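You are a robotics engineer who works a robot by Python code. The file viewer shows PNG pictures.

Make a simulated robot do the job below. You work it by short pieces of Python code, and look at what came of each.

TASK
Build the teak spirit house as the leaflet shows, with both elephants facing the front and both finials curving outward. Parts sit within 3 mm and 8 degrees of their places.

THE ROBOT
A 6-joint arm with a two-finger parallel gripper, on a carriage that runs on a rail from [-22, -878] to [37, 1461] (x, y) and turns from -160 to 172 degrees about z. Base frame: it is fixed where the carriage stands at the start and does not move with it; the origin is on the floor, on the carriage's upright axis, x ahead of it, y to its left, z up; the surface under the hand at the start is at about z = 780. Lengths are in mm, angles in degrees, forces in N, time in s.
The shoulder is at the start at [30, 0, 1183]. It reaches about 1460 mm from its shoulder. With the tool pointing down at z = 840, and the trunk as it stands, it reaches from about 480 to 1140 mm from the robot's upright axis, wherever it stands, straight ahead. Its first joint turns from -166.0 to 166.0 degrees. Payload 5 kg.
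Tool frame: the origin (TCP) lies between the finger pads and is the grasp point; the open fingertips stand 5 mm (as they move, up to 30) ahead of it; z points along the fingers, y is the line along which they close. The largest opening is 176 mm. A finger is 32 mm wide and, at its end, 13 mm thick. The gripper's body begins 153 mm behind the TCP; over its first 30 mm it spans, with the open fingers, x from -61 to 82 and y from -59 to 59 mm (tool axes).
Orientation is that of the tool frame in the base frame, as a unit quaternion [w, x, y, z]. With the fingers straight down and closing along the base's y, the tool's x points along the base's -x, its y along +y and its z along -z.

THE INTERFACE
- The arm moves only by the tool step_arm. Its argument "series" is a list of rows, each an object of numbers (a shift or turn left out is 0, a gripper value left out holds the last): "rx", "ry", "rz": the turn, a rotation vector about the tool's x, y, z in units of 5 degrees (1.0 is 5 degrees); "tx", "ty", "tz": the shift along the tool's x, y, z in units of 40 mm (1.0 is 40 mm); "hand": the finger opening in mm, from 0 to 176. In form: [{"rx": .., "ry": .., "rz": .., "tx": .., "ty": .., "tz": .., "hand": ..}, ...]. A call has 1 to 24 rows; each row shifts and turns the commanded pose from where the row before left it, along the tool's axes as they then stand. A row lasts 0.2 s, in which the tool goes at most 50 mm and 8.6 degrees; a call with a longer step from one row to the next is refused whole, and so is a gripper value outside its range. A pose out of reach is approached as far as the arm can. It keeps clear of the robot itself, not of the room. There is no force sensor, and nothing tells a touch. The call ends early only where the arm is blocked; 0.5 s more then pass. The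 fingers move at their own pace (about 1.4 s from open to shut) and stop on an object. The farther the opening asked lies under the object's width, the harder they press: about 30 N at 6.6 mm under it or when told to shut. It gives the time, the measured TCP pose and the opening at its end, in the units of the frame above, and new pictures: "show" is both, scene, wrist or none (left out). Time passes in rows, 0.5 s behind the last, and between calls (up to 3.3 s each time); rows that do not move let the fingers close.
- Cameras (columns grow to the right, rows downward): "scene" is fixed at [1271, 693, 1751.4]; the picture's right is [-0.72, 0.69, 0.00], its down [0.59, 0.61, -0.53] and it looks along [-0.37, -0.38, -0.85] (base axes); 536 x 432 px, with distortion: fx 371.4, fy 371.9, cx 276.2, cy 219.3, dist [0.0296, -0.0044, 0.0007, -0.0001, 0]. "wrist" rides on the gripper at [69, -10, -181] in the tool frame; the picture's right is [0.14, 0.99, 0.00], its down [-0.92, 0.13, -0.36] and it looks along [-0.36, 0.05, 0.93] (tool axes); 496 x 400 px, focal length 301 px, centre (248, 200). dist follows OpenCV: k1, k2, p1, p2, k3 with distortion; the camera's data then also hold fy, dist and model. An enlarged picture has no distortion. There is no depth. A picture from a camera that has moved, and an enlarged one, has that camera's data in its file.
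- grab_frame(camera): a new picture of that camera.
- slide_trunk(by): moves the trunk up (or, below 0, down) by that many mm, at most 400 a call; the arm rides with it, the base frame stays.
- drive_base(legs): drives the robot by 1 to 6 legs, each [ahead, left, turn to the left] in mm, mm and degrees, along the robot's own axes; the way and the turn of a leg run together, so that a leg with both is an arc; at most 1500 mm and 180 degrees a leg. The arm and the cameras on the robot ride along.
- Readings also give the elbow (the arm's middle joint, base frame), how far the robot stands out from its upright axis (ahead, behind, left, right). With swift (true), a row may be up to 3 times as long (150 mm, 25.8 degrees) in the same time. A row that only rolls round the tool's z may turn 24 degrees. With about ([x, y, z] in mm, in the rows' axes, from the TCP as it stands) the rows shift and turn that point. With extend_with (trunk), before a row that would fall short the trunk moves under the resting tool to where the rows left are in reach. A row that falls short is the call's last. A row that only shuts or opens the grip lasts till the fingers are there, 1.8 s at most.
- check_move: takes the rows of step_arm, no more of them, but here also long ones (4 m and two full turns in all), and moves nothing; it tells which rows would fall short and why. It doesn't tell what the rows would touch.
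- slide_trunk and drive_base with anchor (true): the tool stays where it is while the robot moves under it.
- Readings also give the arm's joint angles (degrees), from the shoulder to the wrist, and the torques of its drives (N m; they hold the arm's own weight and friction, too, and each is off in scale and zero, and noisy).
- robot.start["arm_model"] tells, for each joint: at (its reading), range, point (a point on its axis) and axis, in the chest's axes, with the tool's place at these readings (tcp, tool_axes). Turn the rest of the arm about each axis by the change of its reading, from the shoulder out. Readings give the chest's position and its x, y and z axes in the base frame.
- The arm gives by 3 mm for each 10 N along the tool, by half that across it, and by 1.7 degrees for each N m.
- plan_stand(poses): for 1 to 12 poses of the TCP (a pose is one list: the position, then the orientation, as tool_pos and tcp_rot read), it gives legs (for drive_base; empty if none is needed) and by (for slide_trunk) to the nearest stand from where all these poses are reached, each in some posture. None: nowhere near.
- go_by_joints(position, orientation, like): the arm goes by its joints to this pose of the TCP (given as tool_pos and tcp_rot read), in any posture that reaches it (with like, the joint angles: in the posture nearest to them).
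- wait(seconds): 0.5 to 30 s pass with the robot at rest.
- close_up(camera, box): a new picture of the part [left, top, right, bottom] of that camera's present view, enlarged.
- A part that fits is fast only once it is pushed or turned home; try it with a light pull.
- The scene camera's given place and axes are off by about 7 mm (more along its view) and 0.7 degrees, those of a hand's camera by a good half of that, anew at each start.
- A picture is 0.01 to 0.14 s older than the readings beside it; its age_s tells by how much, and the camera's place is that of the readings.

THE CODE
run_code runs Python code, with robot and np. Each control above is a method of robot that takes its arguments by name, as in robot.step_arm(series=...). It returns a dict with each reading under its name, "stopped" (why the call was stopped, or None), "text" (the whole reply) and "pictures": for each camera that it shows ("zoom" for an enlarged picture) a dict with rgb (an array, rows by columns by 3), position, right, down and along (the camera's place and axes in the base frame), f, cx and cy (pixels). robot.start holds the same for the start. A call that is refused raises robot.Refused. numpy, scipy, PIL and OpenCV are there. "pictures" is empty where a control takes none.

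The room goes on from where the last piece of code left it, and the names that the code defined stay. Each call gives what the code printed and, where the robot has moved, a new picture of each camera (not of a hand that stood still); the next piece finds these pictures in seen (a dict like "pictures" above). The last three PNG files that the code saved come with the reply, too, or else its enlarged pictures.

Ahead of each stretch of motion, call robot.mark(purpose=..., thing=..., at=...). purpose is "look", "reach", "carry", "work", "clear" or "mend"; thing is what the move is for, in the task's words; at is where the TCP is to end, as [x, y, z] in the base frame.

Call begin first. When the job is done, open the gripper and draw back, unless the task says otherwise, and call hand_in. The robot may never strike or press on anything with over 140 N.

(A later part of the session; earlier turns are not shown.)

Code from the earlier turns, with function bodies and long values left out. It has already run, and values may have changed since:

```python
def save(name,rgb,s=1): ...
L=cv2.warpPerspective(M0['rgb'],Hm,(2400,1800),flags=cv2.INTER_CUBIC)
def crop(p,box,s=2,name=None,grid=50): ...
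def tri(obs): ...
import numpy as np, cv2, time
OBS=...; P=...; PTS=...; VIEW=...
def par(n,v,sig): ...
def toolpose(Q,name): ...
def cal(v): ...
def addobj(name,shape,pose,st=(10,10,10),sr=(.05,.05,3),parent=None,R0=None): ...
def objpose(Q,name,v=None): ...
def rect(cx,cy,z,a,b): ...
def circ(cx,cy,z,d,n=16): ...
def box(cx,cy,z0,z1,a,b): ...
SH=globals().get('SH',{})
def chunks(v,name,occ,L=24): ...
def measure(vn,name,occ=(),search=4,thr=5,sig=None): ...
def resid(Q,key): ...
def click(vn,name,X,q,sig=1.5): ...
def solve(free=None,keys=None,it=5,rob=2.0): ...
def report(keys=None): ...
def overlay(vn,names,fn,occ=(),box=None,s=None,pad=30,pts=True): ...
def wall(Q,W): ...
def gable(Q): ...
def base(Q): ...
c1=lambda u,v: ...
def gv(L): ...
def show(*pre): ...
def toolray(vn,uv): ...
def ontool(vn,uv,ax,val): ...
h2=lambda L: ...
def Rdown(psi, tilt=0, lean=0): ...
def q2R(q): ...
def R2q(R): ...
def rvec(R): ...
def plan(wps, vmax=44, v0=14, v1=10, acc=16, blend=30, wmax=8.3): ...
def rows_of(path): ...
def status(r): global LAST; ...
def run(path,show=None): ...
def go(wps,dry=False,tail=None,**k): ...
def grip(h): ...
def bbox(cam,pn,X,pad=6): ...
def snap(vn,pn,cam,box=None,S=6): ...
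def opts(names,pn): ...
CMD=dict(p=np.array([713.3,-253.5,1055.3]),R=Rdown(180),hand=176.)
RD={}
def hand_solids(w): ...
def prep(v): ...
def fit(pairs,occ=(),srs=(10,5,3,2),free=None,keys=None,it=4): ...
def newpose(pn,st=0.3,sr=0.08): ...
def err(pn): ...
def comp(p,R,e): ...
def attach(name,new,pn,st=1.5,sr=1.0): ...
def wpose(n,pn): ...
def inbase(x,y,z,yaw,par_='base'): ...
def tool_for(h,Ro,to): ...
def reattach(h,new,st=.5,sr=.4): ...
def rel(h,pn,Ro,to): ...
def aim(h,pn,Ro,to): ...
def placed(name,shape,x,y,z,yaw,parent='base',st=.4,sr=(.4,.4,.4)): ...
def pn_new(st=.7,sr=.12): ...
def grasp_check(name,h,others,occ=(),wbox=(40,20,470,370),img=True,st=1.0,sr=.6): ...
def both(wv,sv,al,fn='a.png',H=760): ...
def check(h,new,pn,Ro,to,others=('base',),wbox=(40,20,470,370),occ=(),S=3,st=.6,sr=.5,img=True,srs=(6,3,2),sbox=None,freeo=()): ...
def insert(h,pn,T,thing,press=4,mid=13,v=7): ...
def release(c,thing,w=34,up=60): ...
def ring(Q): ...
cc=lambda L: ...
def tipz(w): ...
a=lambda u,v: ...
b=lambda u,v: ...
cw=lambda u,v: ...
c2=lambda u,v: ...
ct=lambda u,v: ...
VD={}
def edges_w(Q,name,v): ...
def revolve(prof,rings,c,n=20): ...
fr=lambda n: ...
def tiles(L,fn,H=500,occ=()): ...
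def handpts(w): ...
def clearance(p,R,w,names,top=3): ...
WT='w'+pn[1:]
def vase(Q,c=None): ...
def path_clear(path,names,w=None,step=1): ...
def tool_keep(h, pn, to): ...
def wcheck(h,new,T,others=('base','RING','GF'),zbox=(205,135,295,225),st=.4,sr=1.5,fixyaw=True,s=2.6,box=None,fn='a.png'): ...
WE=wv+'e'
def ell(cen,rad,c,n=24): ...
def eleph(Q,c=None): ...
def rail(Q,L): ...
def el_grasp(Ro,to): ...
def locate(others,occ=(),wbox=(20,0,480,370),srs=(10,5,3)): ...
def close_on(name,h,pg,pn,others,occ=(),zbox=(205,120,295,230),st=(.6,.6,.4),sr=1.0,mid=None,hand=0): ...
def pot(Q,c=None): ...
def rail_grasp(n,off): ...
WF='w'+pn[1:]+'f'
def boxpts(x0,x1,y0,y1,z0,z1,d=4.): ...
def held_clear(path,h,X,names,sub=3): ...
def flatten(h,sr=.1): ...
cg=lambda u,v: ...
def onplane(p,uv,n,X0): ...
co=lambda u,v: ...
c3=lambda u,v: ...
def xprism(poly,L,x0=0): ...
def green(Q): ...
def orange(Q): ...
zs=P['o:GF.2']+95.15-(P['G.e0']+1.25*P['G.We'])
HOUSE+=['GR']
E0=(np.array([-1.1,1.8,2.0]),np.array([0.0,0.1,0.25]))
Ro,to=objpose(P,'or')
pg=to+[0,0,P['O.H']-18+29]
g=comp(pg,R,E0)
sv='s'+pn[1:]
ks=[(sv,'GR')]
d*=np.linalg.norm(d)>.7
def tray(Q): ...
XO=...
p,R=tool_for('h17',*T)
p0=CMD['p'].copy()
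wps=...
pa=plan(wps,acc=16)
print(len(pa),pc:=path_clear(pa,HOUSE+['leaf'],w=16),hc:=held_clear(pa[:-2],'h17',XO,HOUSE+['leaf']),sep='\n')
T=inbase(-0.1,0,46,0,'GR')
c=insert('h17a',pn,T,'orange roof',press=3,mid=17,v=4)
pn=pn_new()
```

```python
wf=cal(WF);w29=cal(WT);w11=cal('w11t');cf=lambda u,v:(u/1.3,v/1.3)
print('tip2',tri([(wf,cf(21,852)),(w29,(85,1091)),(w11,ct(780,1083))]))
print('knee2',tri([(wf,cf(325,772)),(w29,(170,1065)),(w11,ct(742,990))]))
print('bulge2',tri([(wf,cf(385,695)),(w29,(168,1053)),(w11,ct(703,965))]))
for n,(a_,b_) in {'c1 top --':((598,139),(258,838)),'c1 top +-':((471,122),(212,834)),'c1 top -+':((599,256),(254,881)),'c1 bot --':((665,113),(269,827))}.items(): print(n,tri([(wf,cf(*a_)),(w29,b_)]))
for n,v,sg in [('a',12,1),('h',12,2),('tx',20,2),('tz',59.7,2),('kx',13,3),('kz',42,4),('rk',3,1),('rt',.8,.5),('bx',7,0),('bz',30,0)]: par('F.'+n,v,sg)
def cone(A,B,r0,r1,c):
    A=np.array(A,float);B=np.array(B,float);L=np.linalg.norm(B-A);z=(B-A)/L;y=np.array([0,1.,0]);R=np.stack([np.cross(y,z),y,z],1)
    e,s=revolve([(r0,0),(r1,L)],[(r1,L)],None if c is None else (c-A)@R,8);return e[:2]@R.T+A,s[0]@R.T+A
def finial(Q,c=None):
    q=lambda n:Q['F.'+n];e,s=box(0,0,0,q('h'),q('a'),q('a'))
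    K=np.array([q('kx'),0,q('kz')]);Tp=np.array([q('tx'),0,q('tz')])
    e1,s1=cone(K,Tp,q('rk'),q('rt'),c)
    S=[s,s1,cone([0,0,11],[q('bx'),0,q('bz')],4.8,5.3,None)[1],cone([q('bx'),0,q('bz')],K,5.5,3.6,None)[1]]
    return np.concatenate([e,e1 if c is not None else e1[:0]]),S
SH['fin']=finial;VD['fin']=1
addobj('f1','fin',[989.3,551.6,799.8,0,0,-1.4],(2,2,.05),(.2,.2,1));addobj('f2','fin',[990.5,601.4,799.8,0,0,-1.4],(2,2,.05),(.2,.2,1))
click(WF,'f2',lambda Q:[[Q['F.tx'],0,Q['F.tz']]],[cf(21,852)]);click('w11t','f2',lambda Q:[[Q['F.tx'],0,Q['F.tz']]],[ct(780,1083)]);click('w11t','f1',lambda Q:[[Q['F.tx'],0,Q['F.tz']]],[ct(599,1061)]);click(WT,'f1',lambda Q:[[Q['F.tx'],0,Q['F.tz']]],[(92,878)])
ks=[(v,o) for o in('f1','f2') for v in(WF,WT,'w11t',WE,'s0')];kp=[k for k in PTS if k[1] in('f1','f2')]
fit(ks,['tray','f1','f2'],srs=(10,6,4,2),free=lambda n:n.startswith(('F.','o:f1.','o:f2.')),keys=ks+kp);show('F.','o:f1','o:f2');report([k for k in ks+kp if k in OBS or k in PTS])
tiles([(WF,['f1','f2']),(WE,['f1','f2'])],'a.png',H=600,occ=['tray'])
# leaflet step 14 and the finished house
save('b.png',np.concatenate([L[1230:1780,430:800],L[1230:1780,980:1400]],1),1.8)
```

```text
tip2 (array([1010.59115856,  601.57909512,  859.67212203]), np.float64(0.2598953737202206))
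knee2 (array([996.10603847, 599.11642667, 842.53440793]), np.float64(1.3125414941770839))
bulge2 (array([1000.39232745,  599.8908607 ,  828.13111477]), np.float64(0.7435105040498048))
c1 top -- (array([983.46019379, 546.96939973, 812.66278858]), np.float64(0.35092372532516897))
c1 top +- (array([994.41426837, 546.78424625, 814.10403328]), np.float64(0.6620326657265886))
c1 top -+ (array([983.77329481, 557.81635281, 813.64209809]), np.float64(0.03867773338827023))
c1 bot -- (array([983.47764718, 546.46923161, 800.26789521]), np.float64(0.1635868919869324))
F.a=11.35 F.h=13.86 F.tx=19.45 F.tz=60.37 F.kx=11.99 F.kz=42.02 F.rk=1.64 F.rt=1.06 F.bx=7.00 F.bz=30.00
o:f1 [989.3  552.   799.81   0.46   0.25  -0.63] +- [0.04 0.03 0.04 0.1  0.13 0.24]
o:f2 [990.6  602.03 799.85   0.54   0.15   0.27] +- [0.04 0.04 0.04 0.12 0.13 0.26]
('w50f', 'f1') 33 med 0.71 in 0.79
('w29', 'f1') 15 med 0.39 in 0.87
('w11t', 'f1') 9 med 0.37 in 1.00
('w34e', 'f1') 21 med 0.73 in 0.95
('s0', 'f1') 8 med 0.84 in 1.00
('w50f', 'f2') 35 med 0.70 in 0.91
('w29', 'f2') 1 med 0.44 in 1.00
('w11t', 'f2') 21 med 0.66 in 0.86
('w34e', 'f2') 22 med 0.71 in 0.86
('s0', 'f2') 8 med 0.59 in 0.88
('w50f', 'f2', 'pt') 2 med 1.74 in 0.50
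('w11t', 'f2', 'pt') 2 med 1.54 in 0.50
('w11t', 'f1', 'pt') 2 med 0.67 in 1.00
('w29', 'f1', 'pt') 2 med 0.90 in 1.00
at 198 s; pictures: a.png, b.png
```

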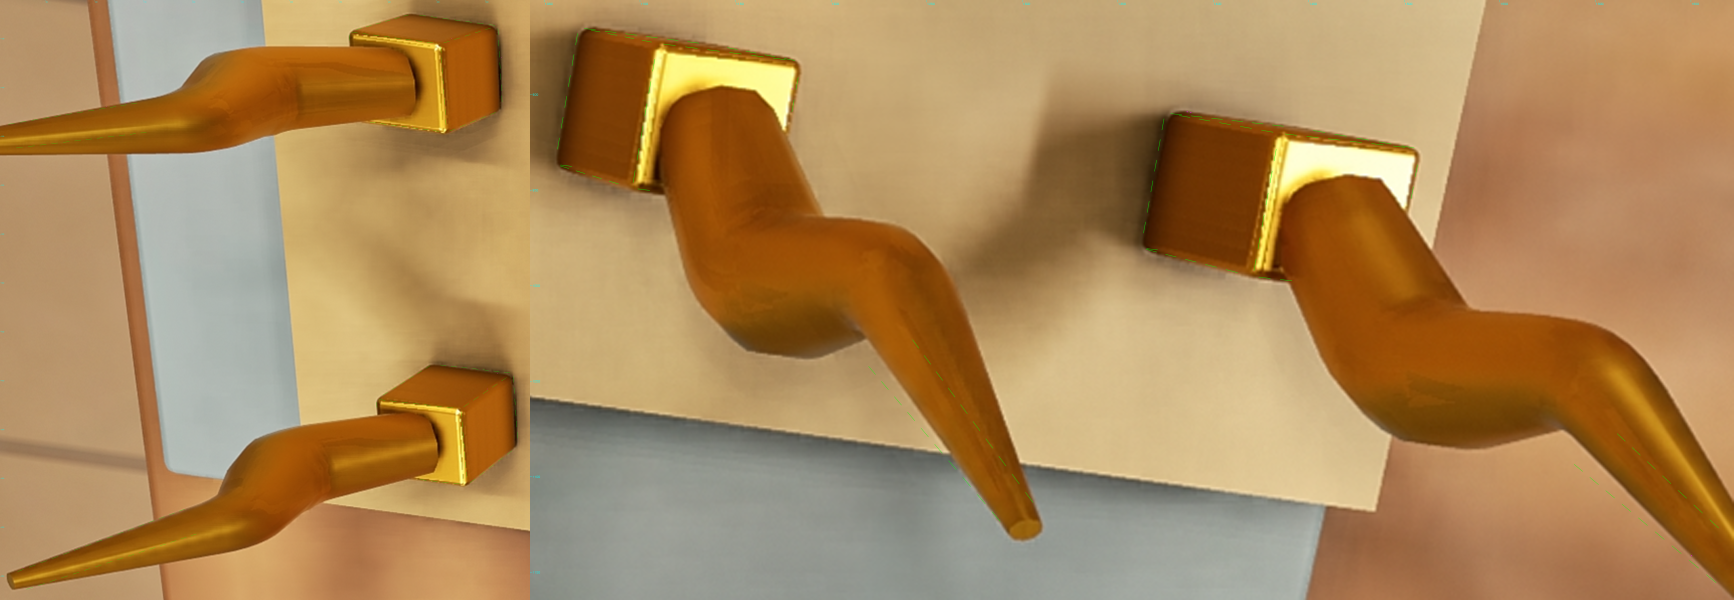

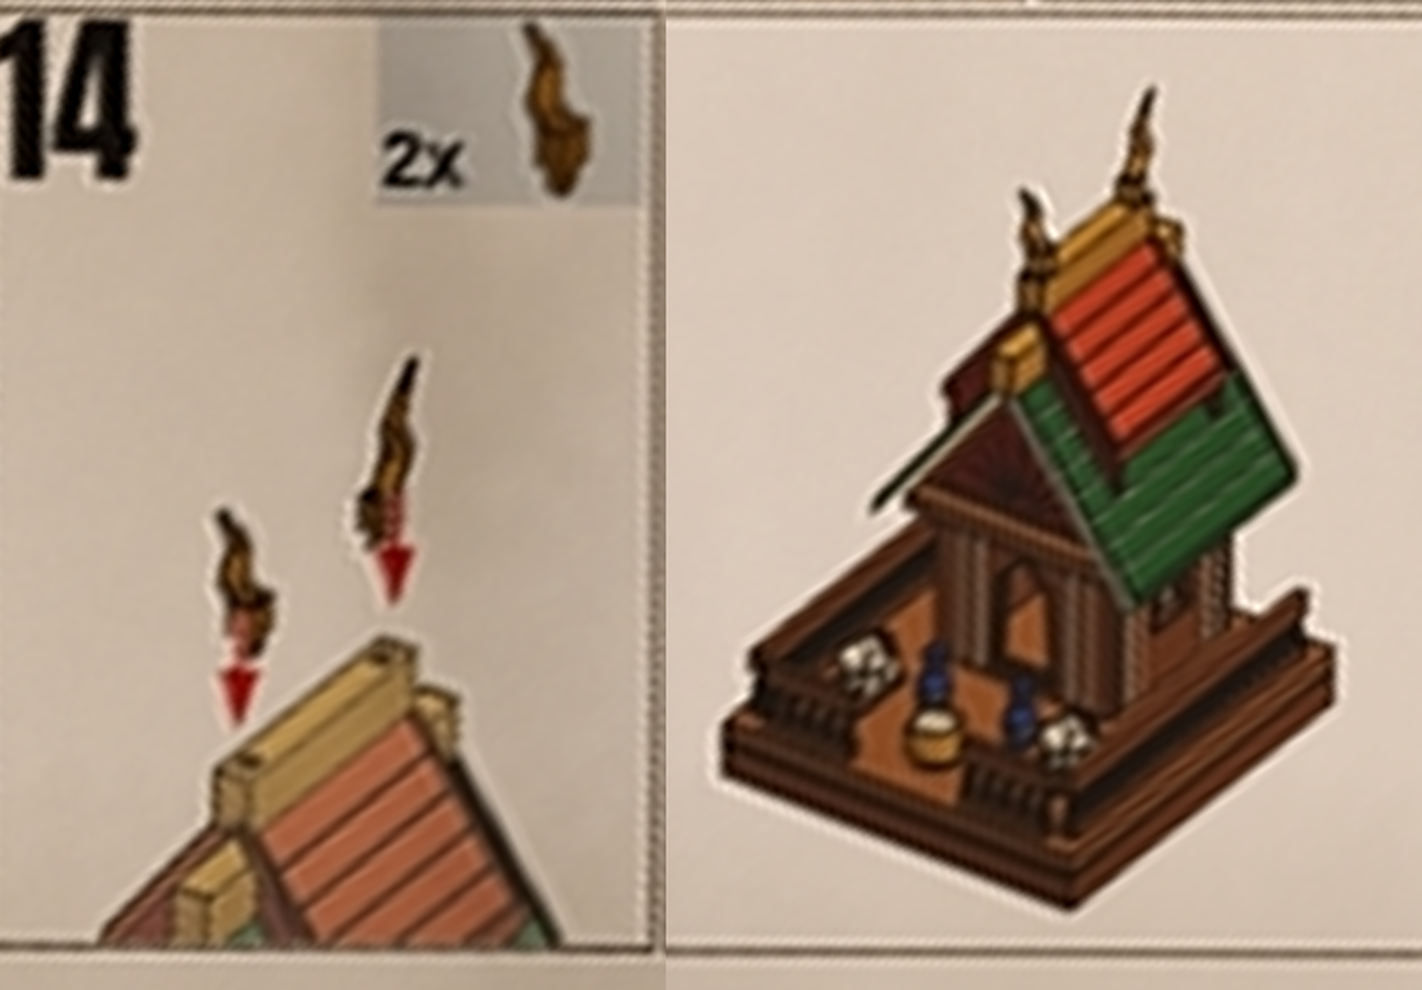

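```python
for n,v in dict(a=11.5,h=13.9,tx=19.9,tz=59.9,kx=5.5,kz=42,rk=3.3,rt=.9,bx=10,bz=28).items(): par('F.'+n,v,0)
def finial(Q,c=None):
    q=lambda n:Q['F.'+n];e,s=box(0,0,0,q('h'),q('a'),q('a'))
    K=np.array([q('kx'),0,q('kz')]);Tp=np.array([q('tx'),0,q('tz')])
    S=[s,cone(K,Tp,q('rk')+.4,q('rt'),None)[1],cone([0,0,11],[q('bx'),0,q('bz')],4.8,5.5,None)[1],cone([q('bx'),0,q('bz')],K,5.8,3.8,None)[1]]
    return e,S
SH['fin']=finial;VD.pop('fin')
for k in list(OBS):
    if k[1] in('f1','f2'): OBS.pop(k)
addobj('f1','fin',[989.3,551.8,799.8,0,0,-1.4],(2,2,.05),(.1,.1,.7));addobj('f2','fin',[990.5,601.8,799.8,0,0,-1.4],(2,2,.05),(.1,.1,.7))
fit(ks,['tray','f1','f2'],srs=(4,3,2),free=lambda n:n.startswith(('o:f1.','o:f2.')),keys=ks+kp);show('o:f1','o:f2')
robot.mark(purpose='clear',thing='orange roof',at=list(c['p']+[0,0,45]))
run([(c['p']+[0.3,0.6,-.3],CMD['R'],0),(c['p']+[0.3,0.6,-.3],CMD['R'],30)])
placed('OR','orange',0,0,46,0,'GR',st=.6,sr=(.4,.3,.4));HOUSE+=['OR']
E0=(np.array([-1.8,1.7,1.2]),np.array([0.0,0.25,0.25]))
Ro,to=objpose(P,'f1');pg=to+[0,0,4+28.7];R=Rdown(178.6);g=comp(pg,R,E0);p0=CMD['p'].copy();print(pg)
wps=[dict(p=p0+[0,0,48],b=20,v=26),dict(p=[900,385,1085],b=90),dict(p=g['p']+[0,0,115],R=g['R'],b=35,hand=28),dict(p=g['p'],v=22)]
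pa=plan(wps,vmax=47,acc=20);print(len(pa),pc:=path_clear(pa,HOUSE+['f1','f2','tray']));assert pc[0][0][0]>2
robot.mark(purpose='reach',thing='finial',at=list(pg));run(pa)
pn=locate(['tray','f1','f2']);d=toolpose(P,pn)[1]-pg;print(d)
sv='s'+pn[1:];prep(snap(sv,pn,'scene',bbox('scene',pn,opts(['GR','OR'],pn),8)));ks=[(sv,'GR'),(sv,'OR')];fit(ks,HOUSE,srs=(4,2),free=lambda n:n.startswith(('o:GR.','o:OR.')),keys=ks);report(ks);show('o:GR','o:OR')
both('w'+pn[1:],sv,['tray','f1','f2','GR','OR'])
```

```text
o:f1 [989.35 552.03 799.83   0.04   0.06  -0.69] +- [0.03 0.03 0.04 0.09 0.09 0.25]
o:f2 [990.58 601.72 799.86  -0.06   0.09  -0.37] +- [0.03 0.04 0.04 0.09 0.09 0.24]
t=198.9 pos [ 816.6  231.1 1089.1] meas-cmd [-0.12  2.23  1.67] rot [-0.24  0.18  0.02] w 29.3 stop None chest 1183.1
[989.35223369 552.02623179 832.52792056]
18 [((1.9, 'tip-', 'tray'), 17), ((5.5, 'tip+', 'f1'), 16), ((5.6, 'tip+', 'OR'), 0)]
Traceback (most recent call last):
  File "code86", line 18, in <module>
    pa=plan(wps,vmax=47,acc=20);print(len(pa),pc:=path_clear(pa,HOUSE+['f1','f2','tray']));assert pc[0][0][0]>2
                                                                                                  ^^^^^^^^^^^^^
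AssertionError
at 199 s; pictures: scene, wrist
```

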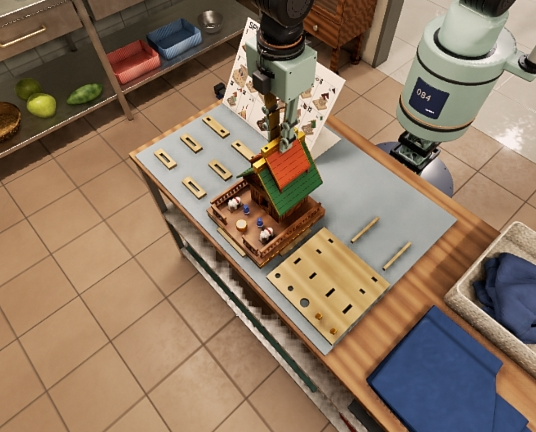

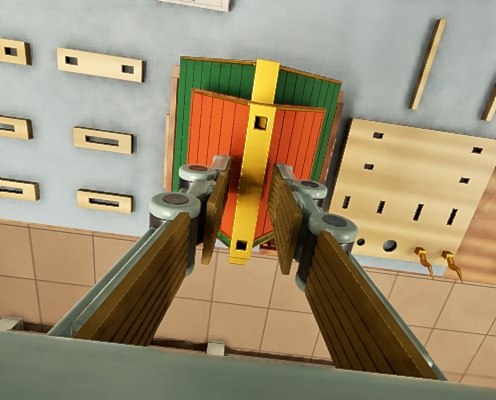

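```python
import inspect
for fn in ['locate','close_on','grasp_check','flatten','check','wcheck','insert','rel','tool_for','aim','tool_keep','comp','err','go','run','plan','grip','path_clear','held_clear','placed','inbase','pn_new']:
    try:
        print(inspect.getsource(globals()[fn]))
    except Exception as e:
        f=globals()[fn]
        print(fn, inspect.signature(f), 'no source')
print(CMD)
for p,R,h in pa: print(np.round(p,1),h)
```

```text
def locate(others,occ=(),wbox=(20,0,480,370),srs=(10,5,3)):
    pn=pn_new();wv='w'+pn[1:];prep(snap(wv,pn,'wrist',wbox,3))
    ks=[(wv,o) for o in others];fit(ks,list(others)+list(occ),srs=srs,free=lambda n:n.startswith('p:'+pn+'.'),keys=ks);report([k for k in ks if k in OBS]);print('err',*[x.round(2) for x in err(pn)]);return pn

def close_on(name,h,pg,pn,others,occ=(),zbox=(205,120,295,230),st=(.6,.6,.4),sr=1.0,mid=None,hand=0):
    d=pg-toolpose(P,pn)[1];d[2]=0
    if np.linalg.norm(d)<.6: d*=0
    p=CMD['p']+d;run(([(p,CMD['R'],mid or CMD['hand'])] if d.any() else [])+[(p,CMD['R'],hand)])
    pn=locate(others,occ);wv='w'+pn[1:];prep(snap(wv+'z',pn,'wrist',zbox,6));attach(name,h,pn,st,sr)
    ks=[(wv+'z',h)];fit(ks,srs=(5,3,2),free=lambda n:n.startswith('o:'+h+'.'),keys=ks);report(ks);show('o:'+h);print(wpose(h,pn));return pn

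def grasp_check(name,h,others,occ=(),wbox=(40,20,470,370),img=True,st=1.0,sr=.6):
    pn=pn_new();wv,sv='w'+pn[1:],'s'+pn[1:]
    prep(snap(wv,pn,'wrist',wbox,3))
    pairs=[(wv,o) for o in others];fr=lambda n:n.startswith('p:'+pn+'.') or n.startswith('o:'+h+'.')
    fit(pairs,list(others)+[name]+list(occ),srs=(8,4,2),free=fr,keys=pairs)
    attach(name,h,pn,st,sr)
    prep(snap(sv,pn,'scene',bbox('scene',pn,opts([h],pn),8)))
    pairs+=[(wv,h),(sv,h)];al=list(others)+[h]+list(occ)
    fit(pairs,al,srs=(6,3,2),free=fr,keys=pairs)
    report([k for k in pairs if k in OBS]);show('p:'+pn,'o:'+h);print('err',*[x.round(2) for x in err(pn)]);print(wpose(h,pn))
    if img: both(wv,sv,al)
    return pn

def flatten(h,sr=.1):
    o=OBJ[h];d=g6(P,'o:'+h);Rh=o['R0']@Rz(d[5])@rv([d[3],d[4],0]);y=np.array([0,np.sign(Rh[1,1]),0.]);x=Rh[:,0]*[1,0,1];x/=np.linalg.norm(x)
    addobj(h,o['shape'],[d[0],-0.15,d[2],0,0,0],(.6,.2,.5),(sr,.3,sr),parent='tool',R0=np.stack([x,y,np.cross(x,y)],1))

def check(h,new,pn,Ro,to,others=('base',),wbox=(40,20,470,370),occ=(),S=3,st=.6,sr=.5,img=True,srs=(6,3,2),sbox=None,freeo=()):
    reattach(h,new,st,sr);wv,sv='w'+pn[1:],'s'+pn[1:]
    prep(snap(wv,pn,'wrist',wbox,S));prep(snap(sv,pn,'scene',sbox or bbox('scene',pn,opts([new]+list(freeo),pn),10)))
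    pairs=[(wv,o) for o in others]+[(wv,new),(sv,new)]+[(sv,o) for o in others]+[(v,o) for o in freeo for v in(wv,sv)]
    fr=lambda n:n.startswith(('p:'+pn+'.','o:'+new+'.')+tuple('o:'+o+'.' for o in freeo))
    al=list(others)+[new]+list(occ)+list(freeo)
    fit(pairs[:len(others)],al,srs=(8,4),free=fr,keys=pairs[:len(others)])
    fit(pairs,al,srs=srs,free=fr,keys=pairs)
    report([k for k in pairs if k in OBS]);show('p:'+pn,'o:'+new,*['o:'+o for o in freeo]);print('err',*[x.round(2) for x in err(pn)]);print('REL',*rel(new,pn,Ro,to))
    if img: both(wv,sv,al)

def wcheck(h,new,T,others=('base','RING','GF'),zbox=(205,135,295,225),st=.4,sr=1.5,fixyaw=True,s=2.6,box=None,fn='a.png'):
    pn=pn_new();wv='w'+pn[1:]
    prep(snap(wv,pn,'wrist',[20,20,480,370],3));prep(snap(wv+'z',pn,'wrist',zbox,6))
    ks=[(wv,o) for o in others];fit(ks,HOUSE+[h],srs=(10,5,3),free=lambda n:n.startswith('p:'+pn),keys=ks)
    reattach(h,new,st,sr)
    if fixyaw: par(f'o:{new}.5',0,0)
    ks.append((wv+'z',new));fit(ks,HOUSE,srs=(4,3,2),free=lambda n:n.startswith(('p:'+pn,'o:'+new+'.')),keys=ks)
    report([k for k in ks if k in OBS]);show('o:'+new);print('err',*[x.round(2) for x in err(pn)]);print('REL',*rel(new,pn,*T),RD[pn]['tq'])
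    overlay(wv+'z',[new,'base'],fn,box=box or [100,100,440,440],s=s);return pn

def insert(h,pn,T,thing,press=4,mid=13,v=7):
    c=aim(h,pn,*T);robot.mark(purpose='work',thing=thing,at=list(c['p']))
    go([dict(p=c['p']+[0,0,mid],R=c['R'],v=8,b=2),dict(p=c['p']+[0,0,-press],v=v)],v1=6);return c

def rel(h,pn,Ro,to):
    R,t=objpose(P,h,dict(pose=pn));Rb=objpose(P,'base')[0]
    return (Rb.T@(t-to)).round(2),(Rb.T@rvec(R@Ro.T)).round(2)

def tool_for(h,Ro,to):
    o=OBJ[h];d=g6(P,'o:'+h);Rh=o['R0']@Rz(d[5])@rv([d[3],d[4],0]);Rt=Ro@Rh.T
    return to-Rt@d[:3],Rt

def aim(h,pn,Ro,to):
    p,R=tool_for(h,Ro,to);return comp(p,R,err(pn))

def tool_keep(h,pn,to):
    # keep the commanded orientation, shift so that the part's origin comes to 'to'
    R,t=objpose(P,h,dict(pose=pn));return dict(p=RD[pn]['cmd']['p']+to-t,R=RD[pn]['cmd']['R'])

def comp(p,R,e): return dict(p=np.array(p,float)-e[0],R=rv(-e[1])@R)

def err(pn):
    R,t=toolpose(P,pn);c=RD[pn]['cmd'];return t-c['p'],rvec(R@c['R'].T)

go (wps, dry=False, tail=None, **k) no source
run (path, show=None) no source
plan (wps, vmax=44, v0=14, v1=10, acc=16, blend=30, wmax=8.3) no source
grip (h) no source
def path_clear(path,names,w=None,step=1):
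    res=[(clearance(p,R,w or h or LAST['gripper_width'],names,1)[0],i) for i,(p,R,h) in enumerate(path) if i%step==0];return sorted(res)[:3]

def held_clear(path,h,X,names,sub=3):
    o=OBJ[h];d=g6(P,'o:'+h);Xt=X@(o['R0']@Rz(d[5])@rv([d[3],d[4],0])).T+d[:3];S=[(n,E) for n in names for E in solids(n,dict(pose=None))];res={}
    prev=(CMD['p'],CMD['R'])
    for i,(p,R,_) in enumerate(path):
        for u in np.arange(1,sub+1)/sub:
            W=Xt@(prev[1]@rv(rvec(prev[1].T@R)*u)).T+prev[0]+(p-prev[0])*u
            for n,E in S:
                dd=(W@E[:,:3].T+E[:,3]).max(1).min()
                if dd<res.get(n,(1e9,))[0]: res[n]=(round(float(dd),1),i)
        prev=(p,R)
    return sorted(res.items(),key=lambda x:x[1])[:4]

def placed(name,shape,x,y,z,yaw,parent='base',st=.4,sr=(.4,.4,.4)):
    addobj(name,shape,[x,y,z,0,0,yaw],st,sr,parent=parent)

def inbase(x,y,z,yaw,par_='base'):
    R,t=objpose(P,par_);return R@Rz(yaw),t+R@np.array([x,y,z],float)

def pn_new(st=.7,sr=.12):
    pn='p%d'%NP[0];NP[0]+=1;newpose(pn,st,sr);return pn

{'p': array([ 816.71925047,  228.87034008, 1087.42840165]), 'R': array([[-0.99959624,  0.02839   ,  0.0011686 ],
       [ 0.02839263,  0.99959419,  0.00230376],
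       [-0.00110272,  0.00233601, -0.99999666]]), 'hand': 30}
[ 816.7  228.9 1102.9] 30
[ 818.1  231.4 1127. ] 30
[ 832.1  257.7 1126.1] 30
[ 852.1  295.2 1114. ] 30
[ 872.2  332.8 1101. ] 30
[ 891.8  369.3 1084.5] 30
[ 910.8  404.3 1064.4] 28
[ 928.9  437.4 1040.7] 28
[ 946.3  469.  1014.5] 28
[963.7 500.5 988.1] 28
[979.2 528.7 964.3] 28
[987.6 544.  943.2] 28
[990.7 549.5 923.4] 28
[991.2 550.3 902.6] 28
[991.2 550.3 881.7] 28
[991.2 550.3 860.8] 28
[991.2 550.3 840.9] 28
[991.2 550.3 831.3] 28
at 199 s; pictures: none, as the robot has not moved
```

```python
print(path_clear(pa[1:],HOUSE), path_clear(pa,['f2']))
assert path_clear(pa[1:],HOUSE)[0][0]>4
robot.mark(purpose='reach',thing='finial',at=list(pg))
run(pa)
pn=locate(['tray','f1','f2'])
print(toolpose(P,pn)[1]-pg)
overlay('w'+pn[1:],['tray','f1','f2'],'a.png')
```

```text
[((13.8, 'tip-', 'OR'), 1), ((18.9, 'tip-', 'OR'), 0), ((28.4, 'k1-', 'OR'), 2)] [((7.8, 'k1+', 'f2'), 17), ((9.0, 'k1+', 'f2'), 16), ((14.1, 'distal+', 'f2'), 15)]
Traceback (most recent call last):
  File "code88", line 2, in <module>
    assert path_clear(pa[1:],HOUSE)[0][0]>4
           ^^^^^^^^^^^^^^^^^^^^^^^^^^^^^^^^
TypeError: '>' not supported between instances of 'tuple' and 'int'
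at 199 s; pictures: none, as the robot has not moved
```

```python
robot.mark(purpose='reach',thing='finial',at=list(pg))
run(pa)
pn=locate(['tray','f1','f2'])
print(toolpose(P,pn)[1]-pg)
overlay('w'+pn[1:],['tray','f1','f2'],'a.png')
```

```text
t=202.9 pos [990.2 552.1 832. ] meas-cmd [-0.95  1.77  0.67] rot [-0.11  0.48  0.16] w 27.4 stop None chest 1183.2
p74 camtool-cmd [-0.85  2.13  0.34] [ 0.03  0.36 -0.03] cam-read(tool) [-0.09  0.36  0.33] [-0.15 -0.11  0.19]
('w74', 'tray') 64 med 0.15 in 1.00
('w74', 'f1') 13 med 1.13 in 0.85
err [-0.95  2.67  0.05] [0.01 0.44 0.02]
[ 0.85300009  0.96624632 -1.14655288]
at 203 s; pictures: scene, wrist, a.png
```

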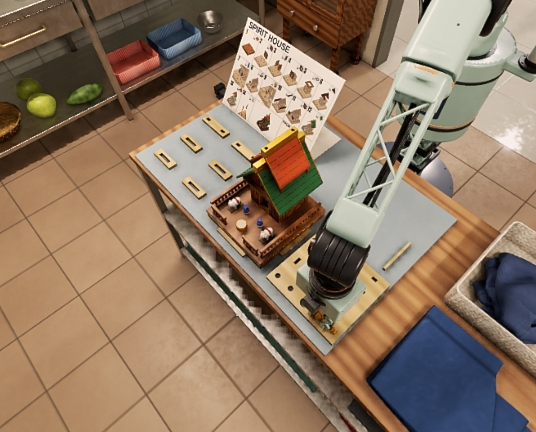

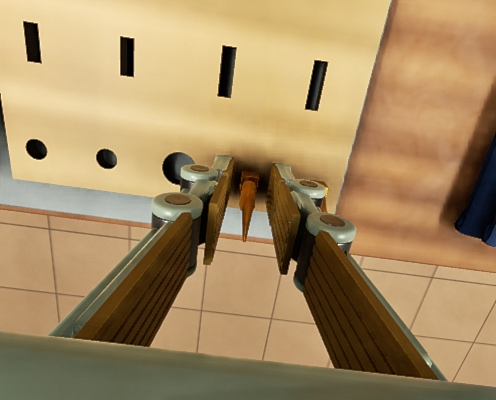

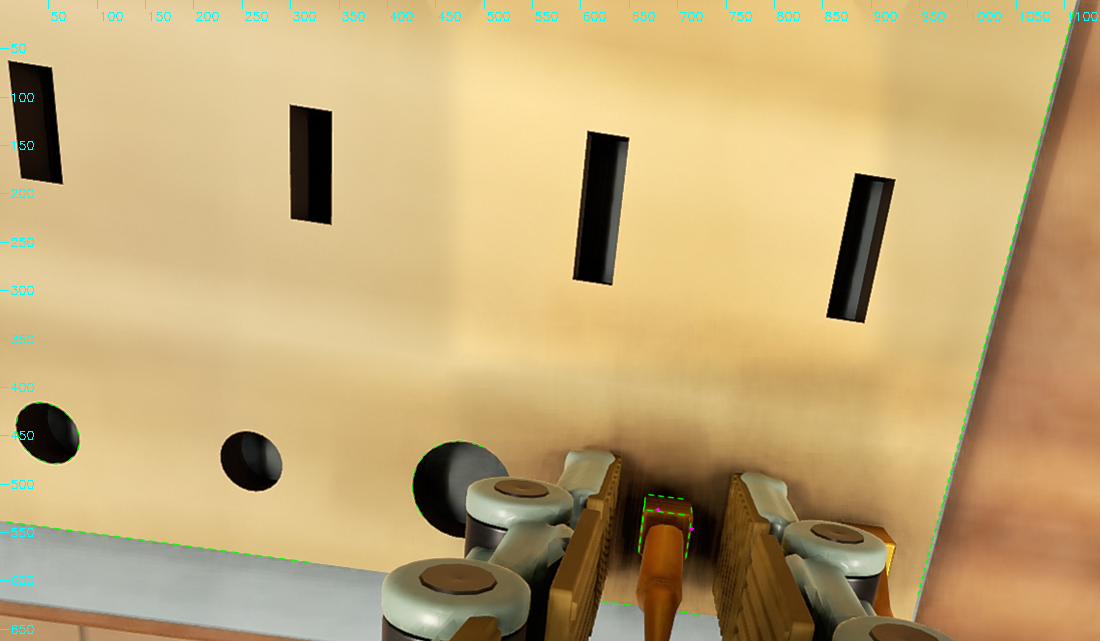

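```python
wv='w'+pn[1:];sv='s'+pn[1:]
prep(snap(wv+'y',pn,'wrist',[210,150,290,250],6))
ks=[(wv+'y','f1')];fit(ks,['f1'],srs=(6,4,2),free=lambda n:n.startswith('o:f1.'),keys=ks);report(ks);show('o:f1');print(objpose(P,'f1')[1],toolpose(P,pn)[1])
overlay(wv+'y',['f1'],'a.png')
prep(snap(sv,pn,'scene',bbox('scene',pn,opts(['GR','OR'],pn),10)));VIEW[sv]['extra']=[]
ks=[(sv,'GR'),(sv,'OR')];show('o:GR','o:OR')
fit(ks,HOUSE,srs=(6,3,2),free=lambda n:n.startswith(('o:GR.','o:OR.')),keys=[k for k in OBS if k[1] in('GR','OR')]+ks);report(ks);show('o:GR','o:OR')
overlay(sv,['GR','OR'],'b.png')
```

```text
('w74y', 'f1') 21 med 0.65 in 0.76
o:f1 [989.01 551.85 799.8    0.01  -0.04  -1.28] +- [0.06 0.03 0.05 0.09 0.1  0.33]
[989.01246179 551.85300872 799.80421947] [990.20523378 552.9924781  831.38136768]
o:GR [ 0.13 -0.4  -6.79  0.15  0.06 -0.11] +- [0.21 0.17 0.22 0.07 0.09 0.05]
o:OR [ 0.  0. 46.  0.  0.  0.] +- [0 0 0 0 0 0]
('s74', 'GR') 48 med 0.34 in 1.00
('s74', 'OR') 58 med 0.20 in 1.00
o:GR [ 0.11 -0.18 -6.6   0.15  0.02 -0.09] +- [0.12 0.08 0.09 0.04 0.05 0.03]
o:OR [-0.19 -0.63 47.01 -0.14 -0.02 -0.17] +- [0.32 0.27 0.42 0.11 0.12 0.11]
at 203 s; pictures: a.png, b.png
```

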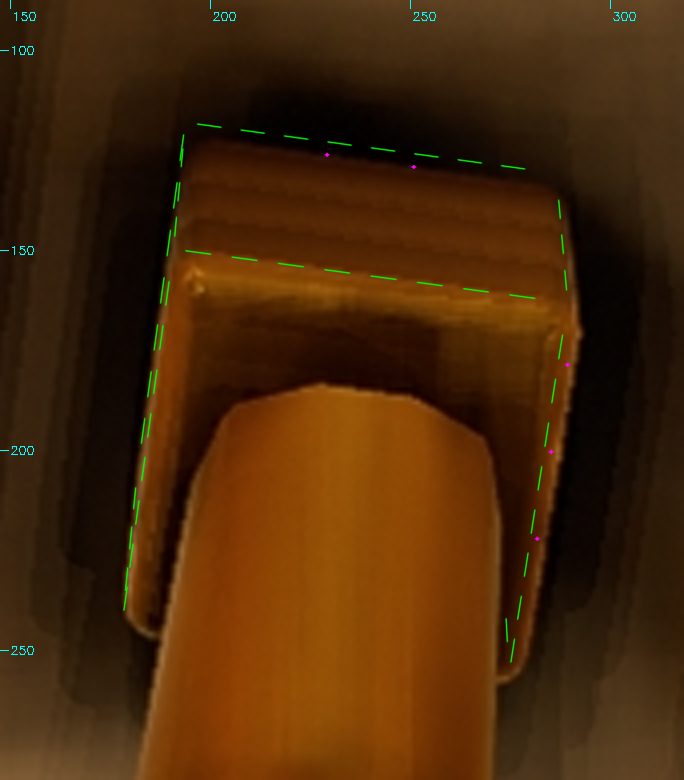

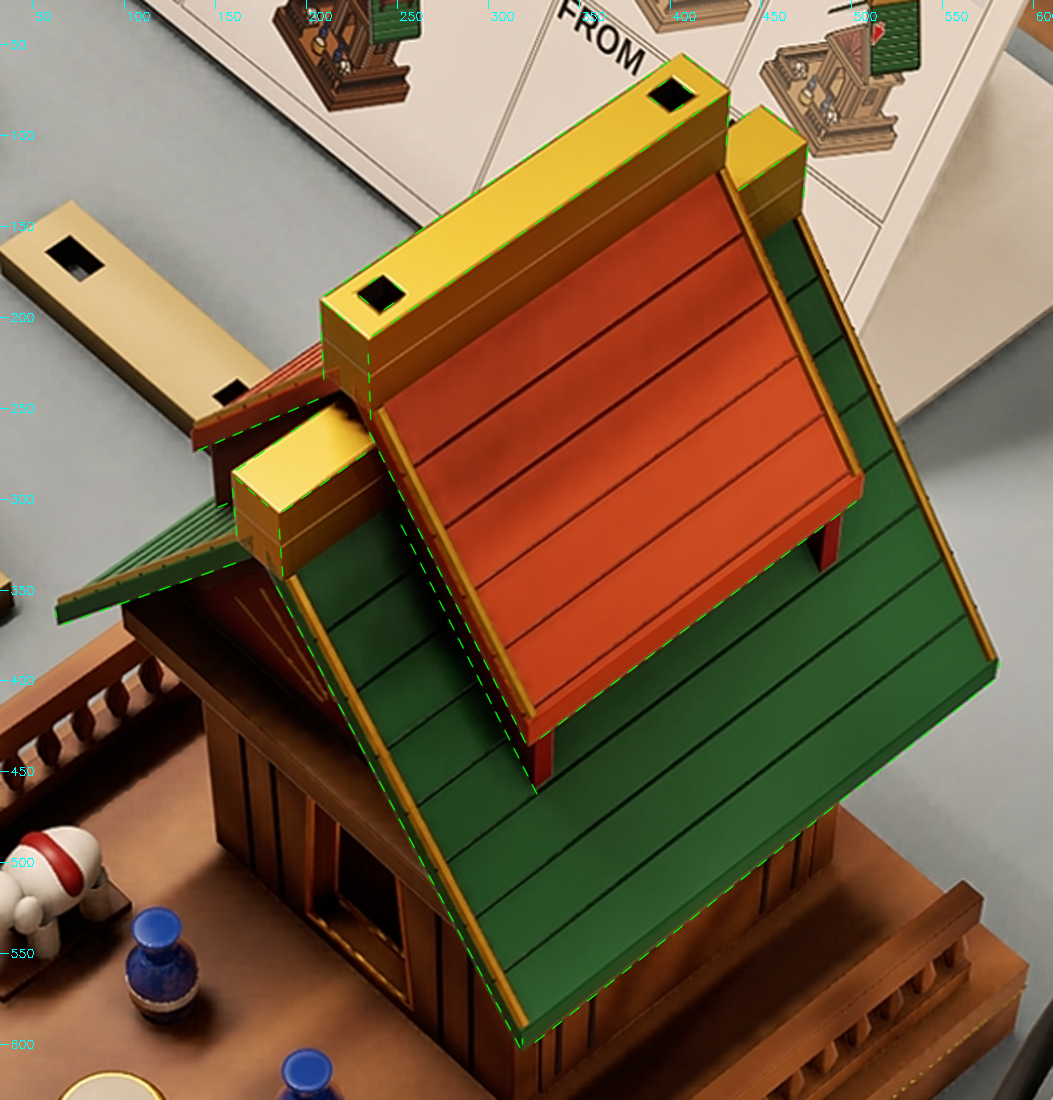

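```python
pg=np.array([989.4,552.1,832.])
pn=close_on('f1','h18',pg,pn,['tray'],occ=['f1','f2'],zbox=(210,150,290,250),mid=24)
overlay('w'+pn[1:]+'z',['h18'],'a.png')
```

```text
t=203.6 pos [988.5 552.2 832.8] meas-cmd [-1.85  2.77  1.47] rot [-0.12 -0.09  0.05] w 11.9 stop None chest 1183.2
p75 camtool-cmd [-1.66  1.02  2.54] [-0.26 -0.08 -0.03] cam-read(tool) [-0.24 -1.75 -1.06] [0.14 0.01 0.08]
('w75', 'tray') 65 med 0.06 in 1.00
err [-1.78  2.1   1.19] [-0.17 -0.09  0.04]
('w75z', 'h18') 8 med 0.11 in 1.00
o:h18 [-0.87  0.43 32.66 -0.   -1.82 -0.02] +- [0.12 0.6  0.39 0.97 0.28 0.6 ]
(array([989.64, 551.84, 799.87]), array([ 0.01, -1.86]), np.float64(-1.3))
at 204 s; pictures: scene, wrist, a.png
```

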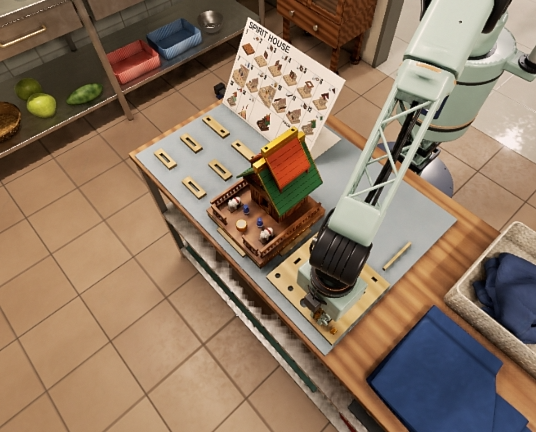

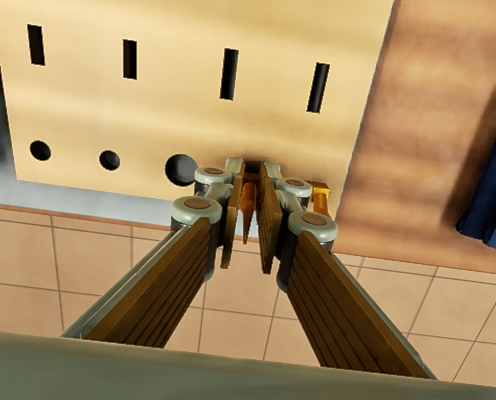

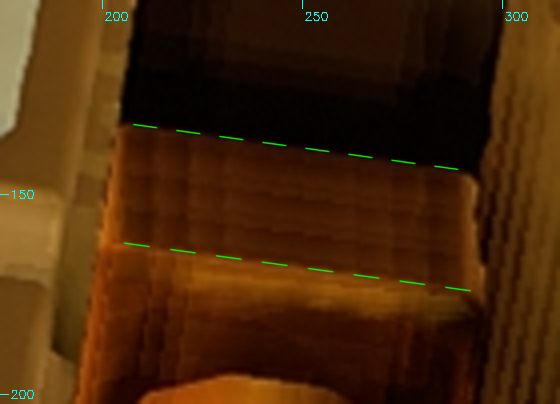

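```python
P['o:f1.0']=989.5;P['o:f1.1']=551.9;P['o:f1.3']=0;P['o:f1.4']=0
attach('f1','h18',pn,(.5,.5,.4),.8);flatten('h18');show('o:h18');print(wpose('h18',pn))
print([k for k in P if k.startswith('O.')],[round(P[k],2) for k in P if k.startswith('O.')])
TF=inbase(43.85,0,P['O.H'],0,'OR');TR=inbase(-43.85,0,P['O.H'],180,'OR');print(TF[1],TR[1])
Eroof=(np.array([0,2.,2.]),np.array([-.1,.1,.25]))
p,R=tool_for('h18',*TF);c=comp(p,R,Eroof);print(c)
p0=CMD['p'].copy()
wps=[dict(p=p0+[0,0,22],R=CMD['R'],v=14,b=6),dict(p=p0+[0,-4,110],b=50),dict(p=np.array([905,385,1150.]),R=c['R'],b=80),dict(p=c['p']+[0,0,50],R=c['R'],b=22),dict(p=c['p']+[0,0,19],R=c['R'],v=14)]
pa=plan(wps)
for p_,R_,h_ in pa: print(np.round(p_,1),h_)
X=boxpts([-6,-6,-11],[6,6,14]) if 0 else np.array([[x,y,z] for x in(-6,6) for y in(-6,6) for z in (0,14)]+[[x,y,-11] for x in(-4,4) for y in(-4,4)]+[[20,0,60]],float)
print(held_clear(pa,'h18',X,HOUSE+['f2']));print(path_clear(pa,HOUSE,12),path_clear(pa,['f2'],12))
```

```text
o:h18 [-0.73 -0.15 32.72  0.    0.    0.  ] +- [0.12 0.6  0.39 0.97 0.28 0.6 ]
(array([989.48, 551.26, 799.81]), array([-0.16, -0.  ]), np.float64(-1.61))
['O.L', 'O.w', 'O.H', 'O.We', 'O.e0', 'O.tv', 'O.hx', 'O.hw', 'O.fy', 'O.fx'] [np.float64(109.61), np.float64(15.81), np.float64(122.09), np.float64(60.02), np.float64(24.88), np.float64(8.0), np.float64(43.85), np.float64(7.82), np.float64(59.81), np.float64(50.66)]
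[ 860.87119755  229.00769045 1078.77870037] [ 773.20802377  231.54195381 1078.96704029]
{'p': array([ 860.02295922,  227.21570656, 1109.49206106]), 'R': array([[-0.99943134,  0.03325624,  0.00556917],
       [ 0.03326005,  0.99944656,  0.00059224],
       [-0.0055464 ,  0.00077714, -0.99998432]])}
[990.3 549.4 843.2] 0
[990.3 549.3 857. ] 0
[990.3 548.2 881.4] 0
[989.4 544.8 919.5] 0
[982.4 530.6 958.3] 0
[970.  507.2 991. ] 0
[ 957.   482.8 1022.7] 0
[ 944.1  458.4 1054.5] 0
[ 931.1  434.  1086.2] 0
[ 917.9  407.1 1115.7] 0
[ 904.4  374.  1137.8] 0
[ 891.5  336.3 1150.9] 0
[ 879.7  296.4 1155.3] 0
[ 870.2  262.9 1157.3] 0
[ 863.5  239.3 1158.6] 0
[ 860.3  228.1 1150.6] 0
[ 860.   227.2 1137.3] 0
[ 860.   227.2 1128.5] 0
[('OR', (6.0, 17)), ('GR', (29.1, 17)), ('f2', (37.4, 1)), ('GF', (69.3, 17))]
[((14.9, 'tip-', 'OR'), 17), ((17.8, 'tip+', 'OR'), 16), ((22.7, 'tip-', 'OR'), 15)] [((18.4, 'k1+', 'f2'), 0), ((22.2, 'distal+', 'f2'), 1), ((29.1, 'tip+', 'f2'), 2)]
at 204 s; pictures: none, as the robot has not moved
```

```python
robot.mark(purpose='carry',thing='finial',at=list(c['p']+[0,0,19]))
run(pa)
pn=pn_new();wv,sv='w'+pn[1:],'s'+pn[1:]
prep(snap(wv,pn,'wrist',[20,20,480,370],3))
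ks=[(wv,o) for o in ('base','LL','LR','OR','GR')]
fit(ks,HOUSE+['h18'],srs=(10,5,3),free=lambda n:n.startswith('p:'+pn),keys=ks);report([k for k in ks if k in OBS])
print('err',*[x.round(2) for x in err(pn)]);print('REL',*rel('h18',pn,*TF))
overlay(wv,['OR','GR','h18','base'],'a.png')
prep(snap(sv,pn,'scene',bbox('scene',pn,opts(['h18'],pn),28)))
overlay(sv,['OR','h18'],'b.png')
```

```text
t=207.7 pos [ 860.5  229.8 1131. ] meas-cmd [0.48 2.58 2.51] rot [-0.15  0.21  0.3 ] w 11.9 stop None chest 1183.2
p76 camtool-cmd [0.65 1.35 2.64] [-0.25  0.19  0.21] cam-read(tool) [-0.21 -1.23 -0.13] [ 0.1  -0.02  0.09]
('w76', 'base') 1 med 3.35 in 0.00
('w76', 'LL') 26 med 0.39 in 1.00
('w76', 'LR') 57 med 0.14 in 0.96
('w76', 'OR') 41 med 0.44 in 1.00
('w76', 'GR') 1 med 0.12 in 1.00
err [0.98 2.57 2.15] [-0.31  0.41  0.31]
REL [ 0.79  0.47 19.15] [-0.22  0.31  0.06]
at 208 s; pictures: scene, wrist, a.png, b.png
```

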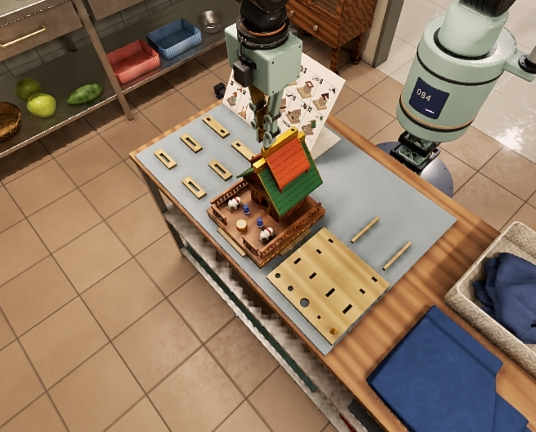

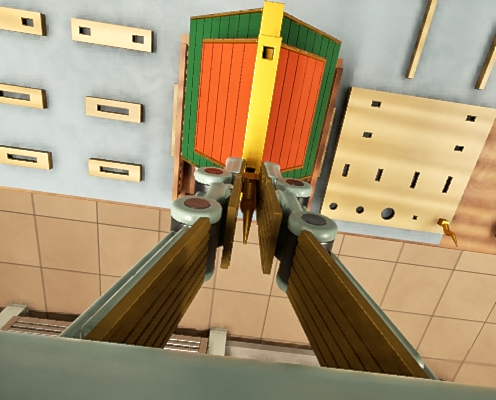

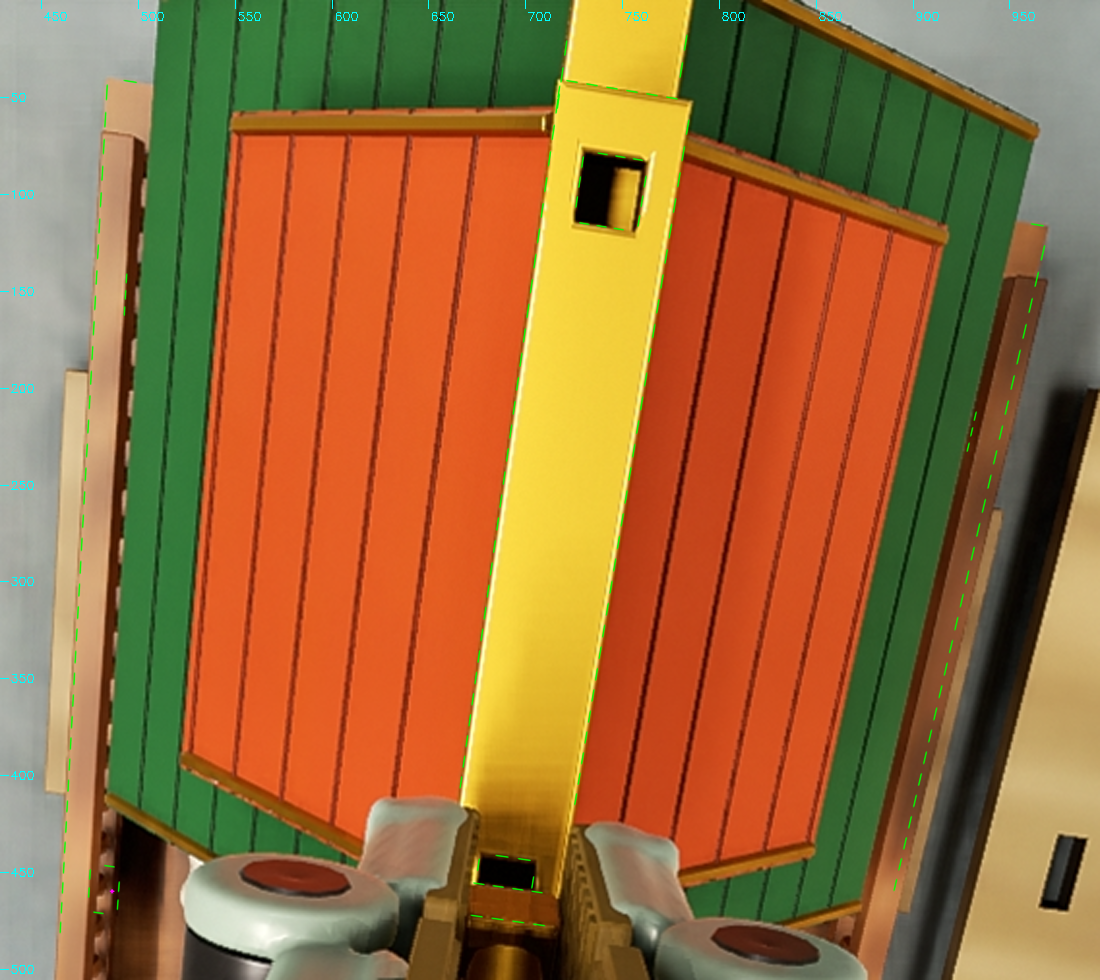

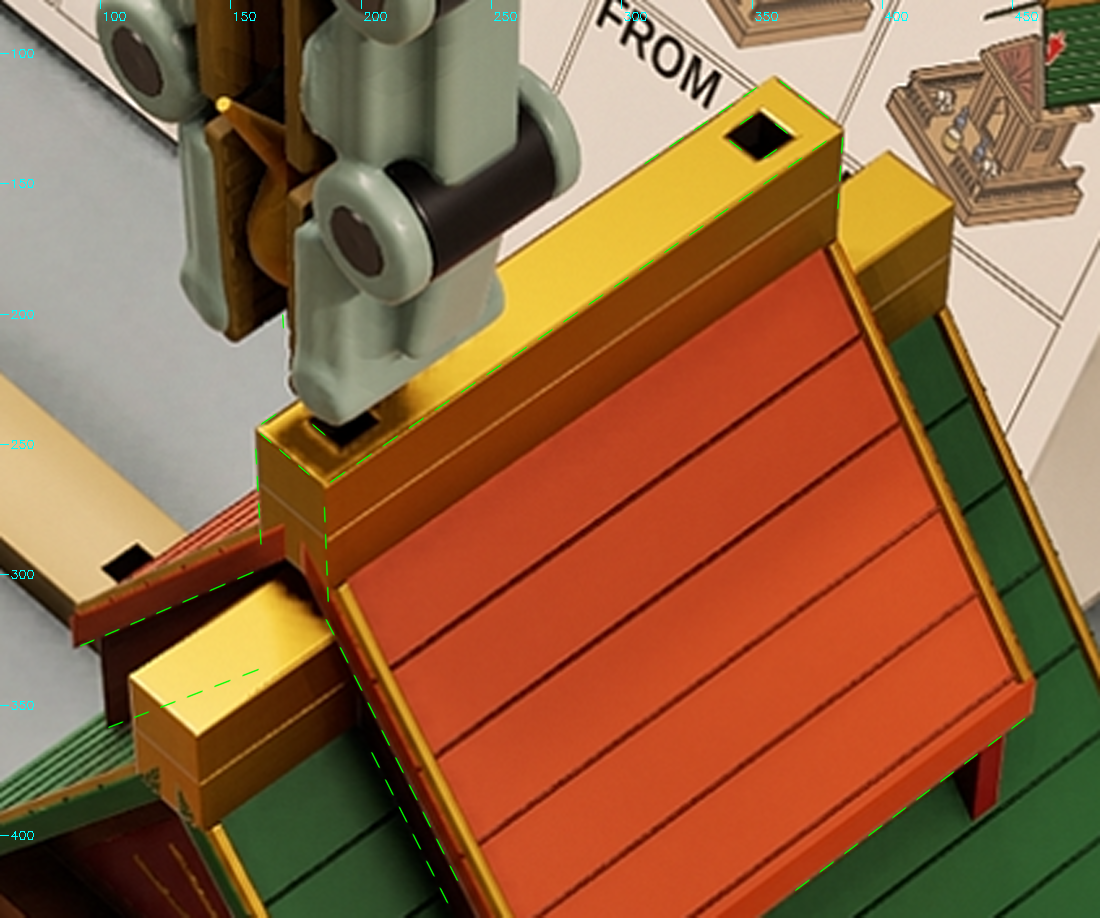

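```python
prep(snap(wv+'z',pn,'wrist',[210,135,290,225],6))
ks=[(wv,o) for o in ('LL','LR','OR')]+[(wv+'z','OR'),(sv,'OR'),('s74','OR')]
fit(ks,HOUSE+['h18'],srs=(5,3,2),free=lambda n:n.startswith(('p:'+pn,'o:OR.')),keys=ks);report([k for k in ks if k in OBS]);show('o:OR')
TF=inbase(43.85,0,P['O.H'],0,'OR');TR=inbase(-43.85,0,P['O.H'],180,'OR');print(TF[1],TR[1])
print('err',*[x.round(2) for x in err(pn)]);print('REL',*rel('h18',pn,*TF),RD[pn]['tq'])
overlay(wv+'z',['OR','h18'],'a.png',box=[100,60,400,400],s=3)
```

```text
('w76', 'LL') 26 med 0.34 in 1.00
('w76', 'LR') 56 med 0.17 in 1.00
('w76', 'OR') 41 med 0.50 in 1.00
('w76z', 'OR') 20 med 1.14 in 0.75
('s76', 'OR') 36 med 0.33 in 1.00
('s74', 'OR') 58 med 0.20 in 1.00
o:OR [-0.2  -0.69 47.01 -0.17 -0.03 -0.14] +- [0.21 0.18 0.24 0.07 0.08 0.06]
[ 860.82636201  229.06155465 1078.78345291] [ 773.16161027  231.54211031 1078.95121917]
err [0.71 2.6  1.68] [-0.33  0.36  0.29]
REL [ 0.59  0.42 18.67] [-0.2   0.27  0.  ] [-2.92, -66.07, 7.66, -22.43, 0.3, 0.3, -0.58]
at 208 s; pictures: a.png
```

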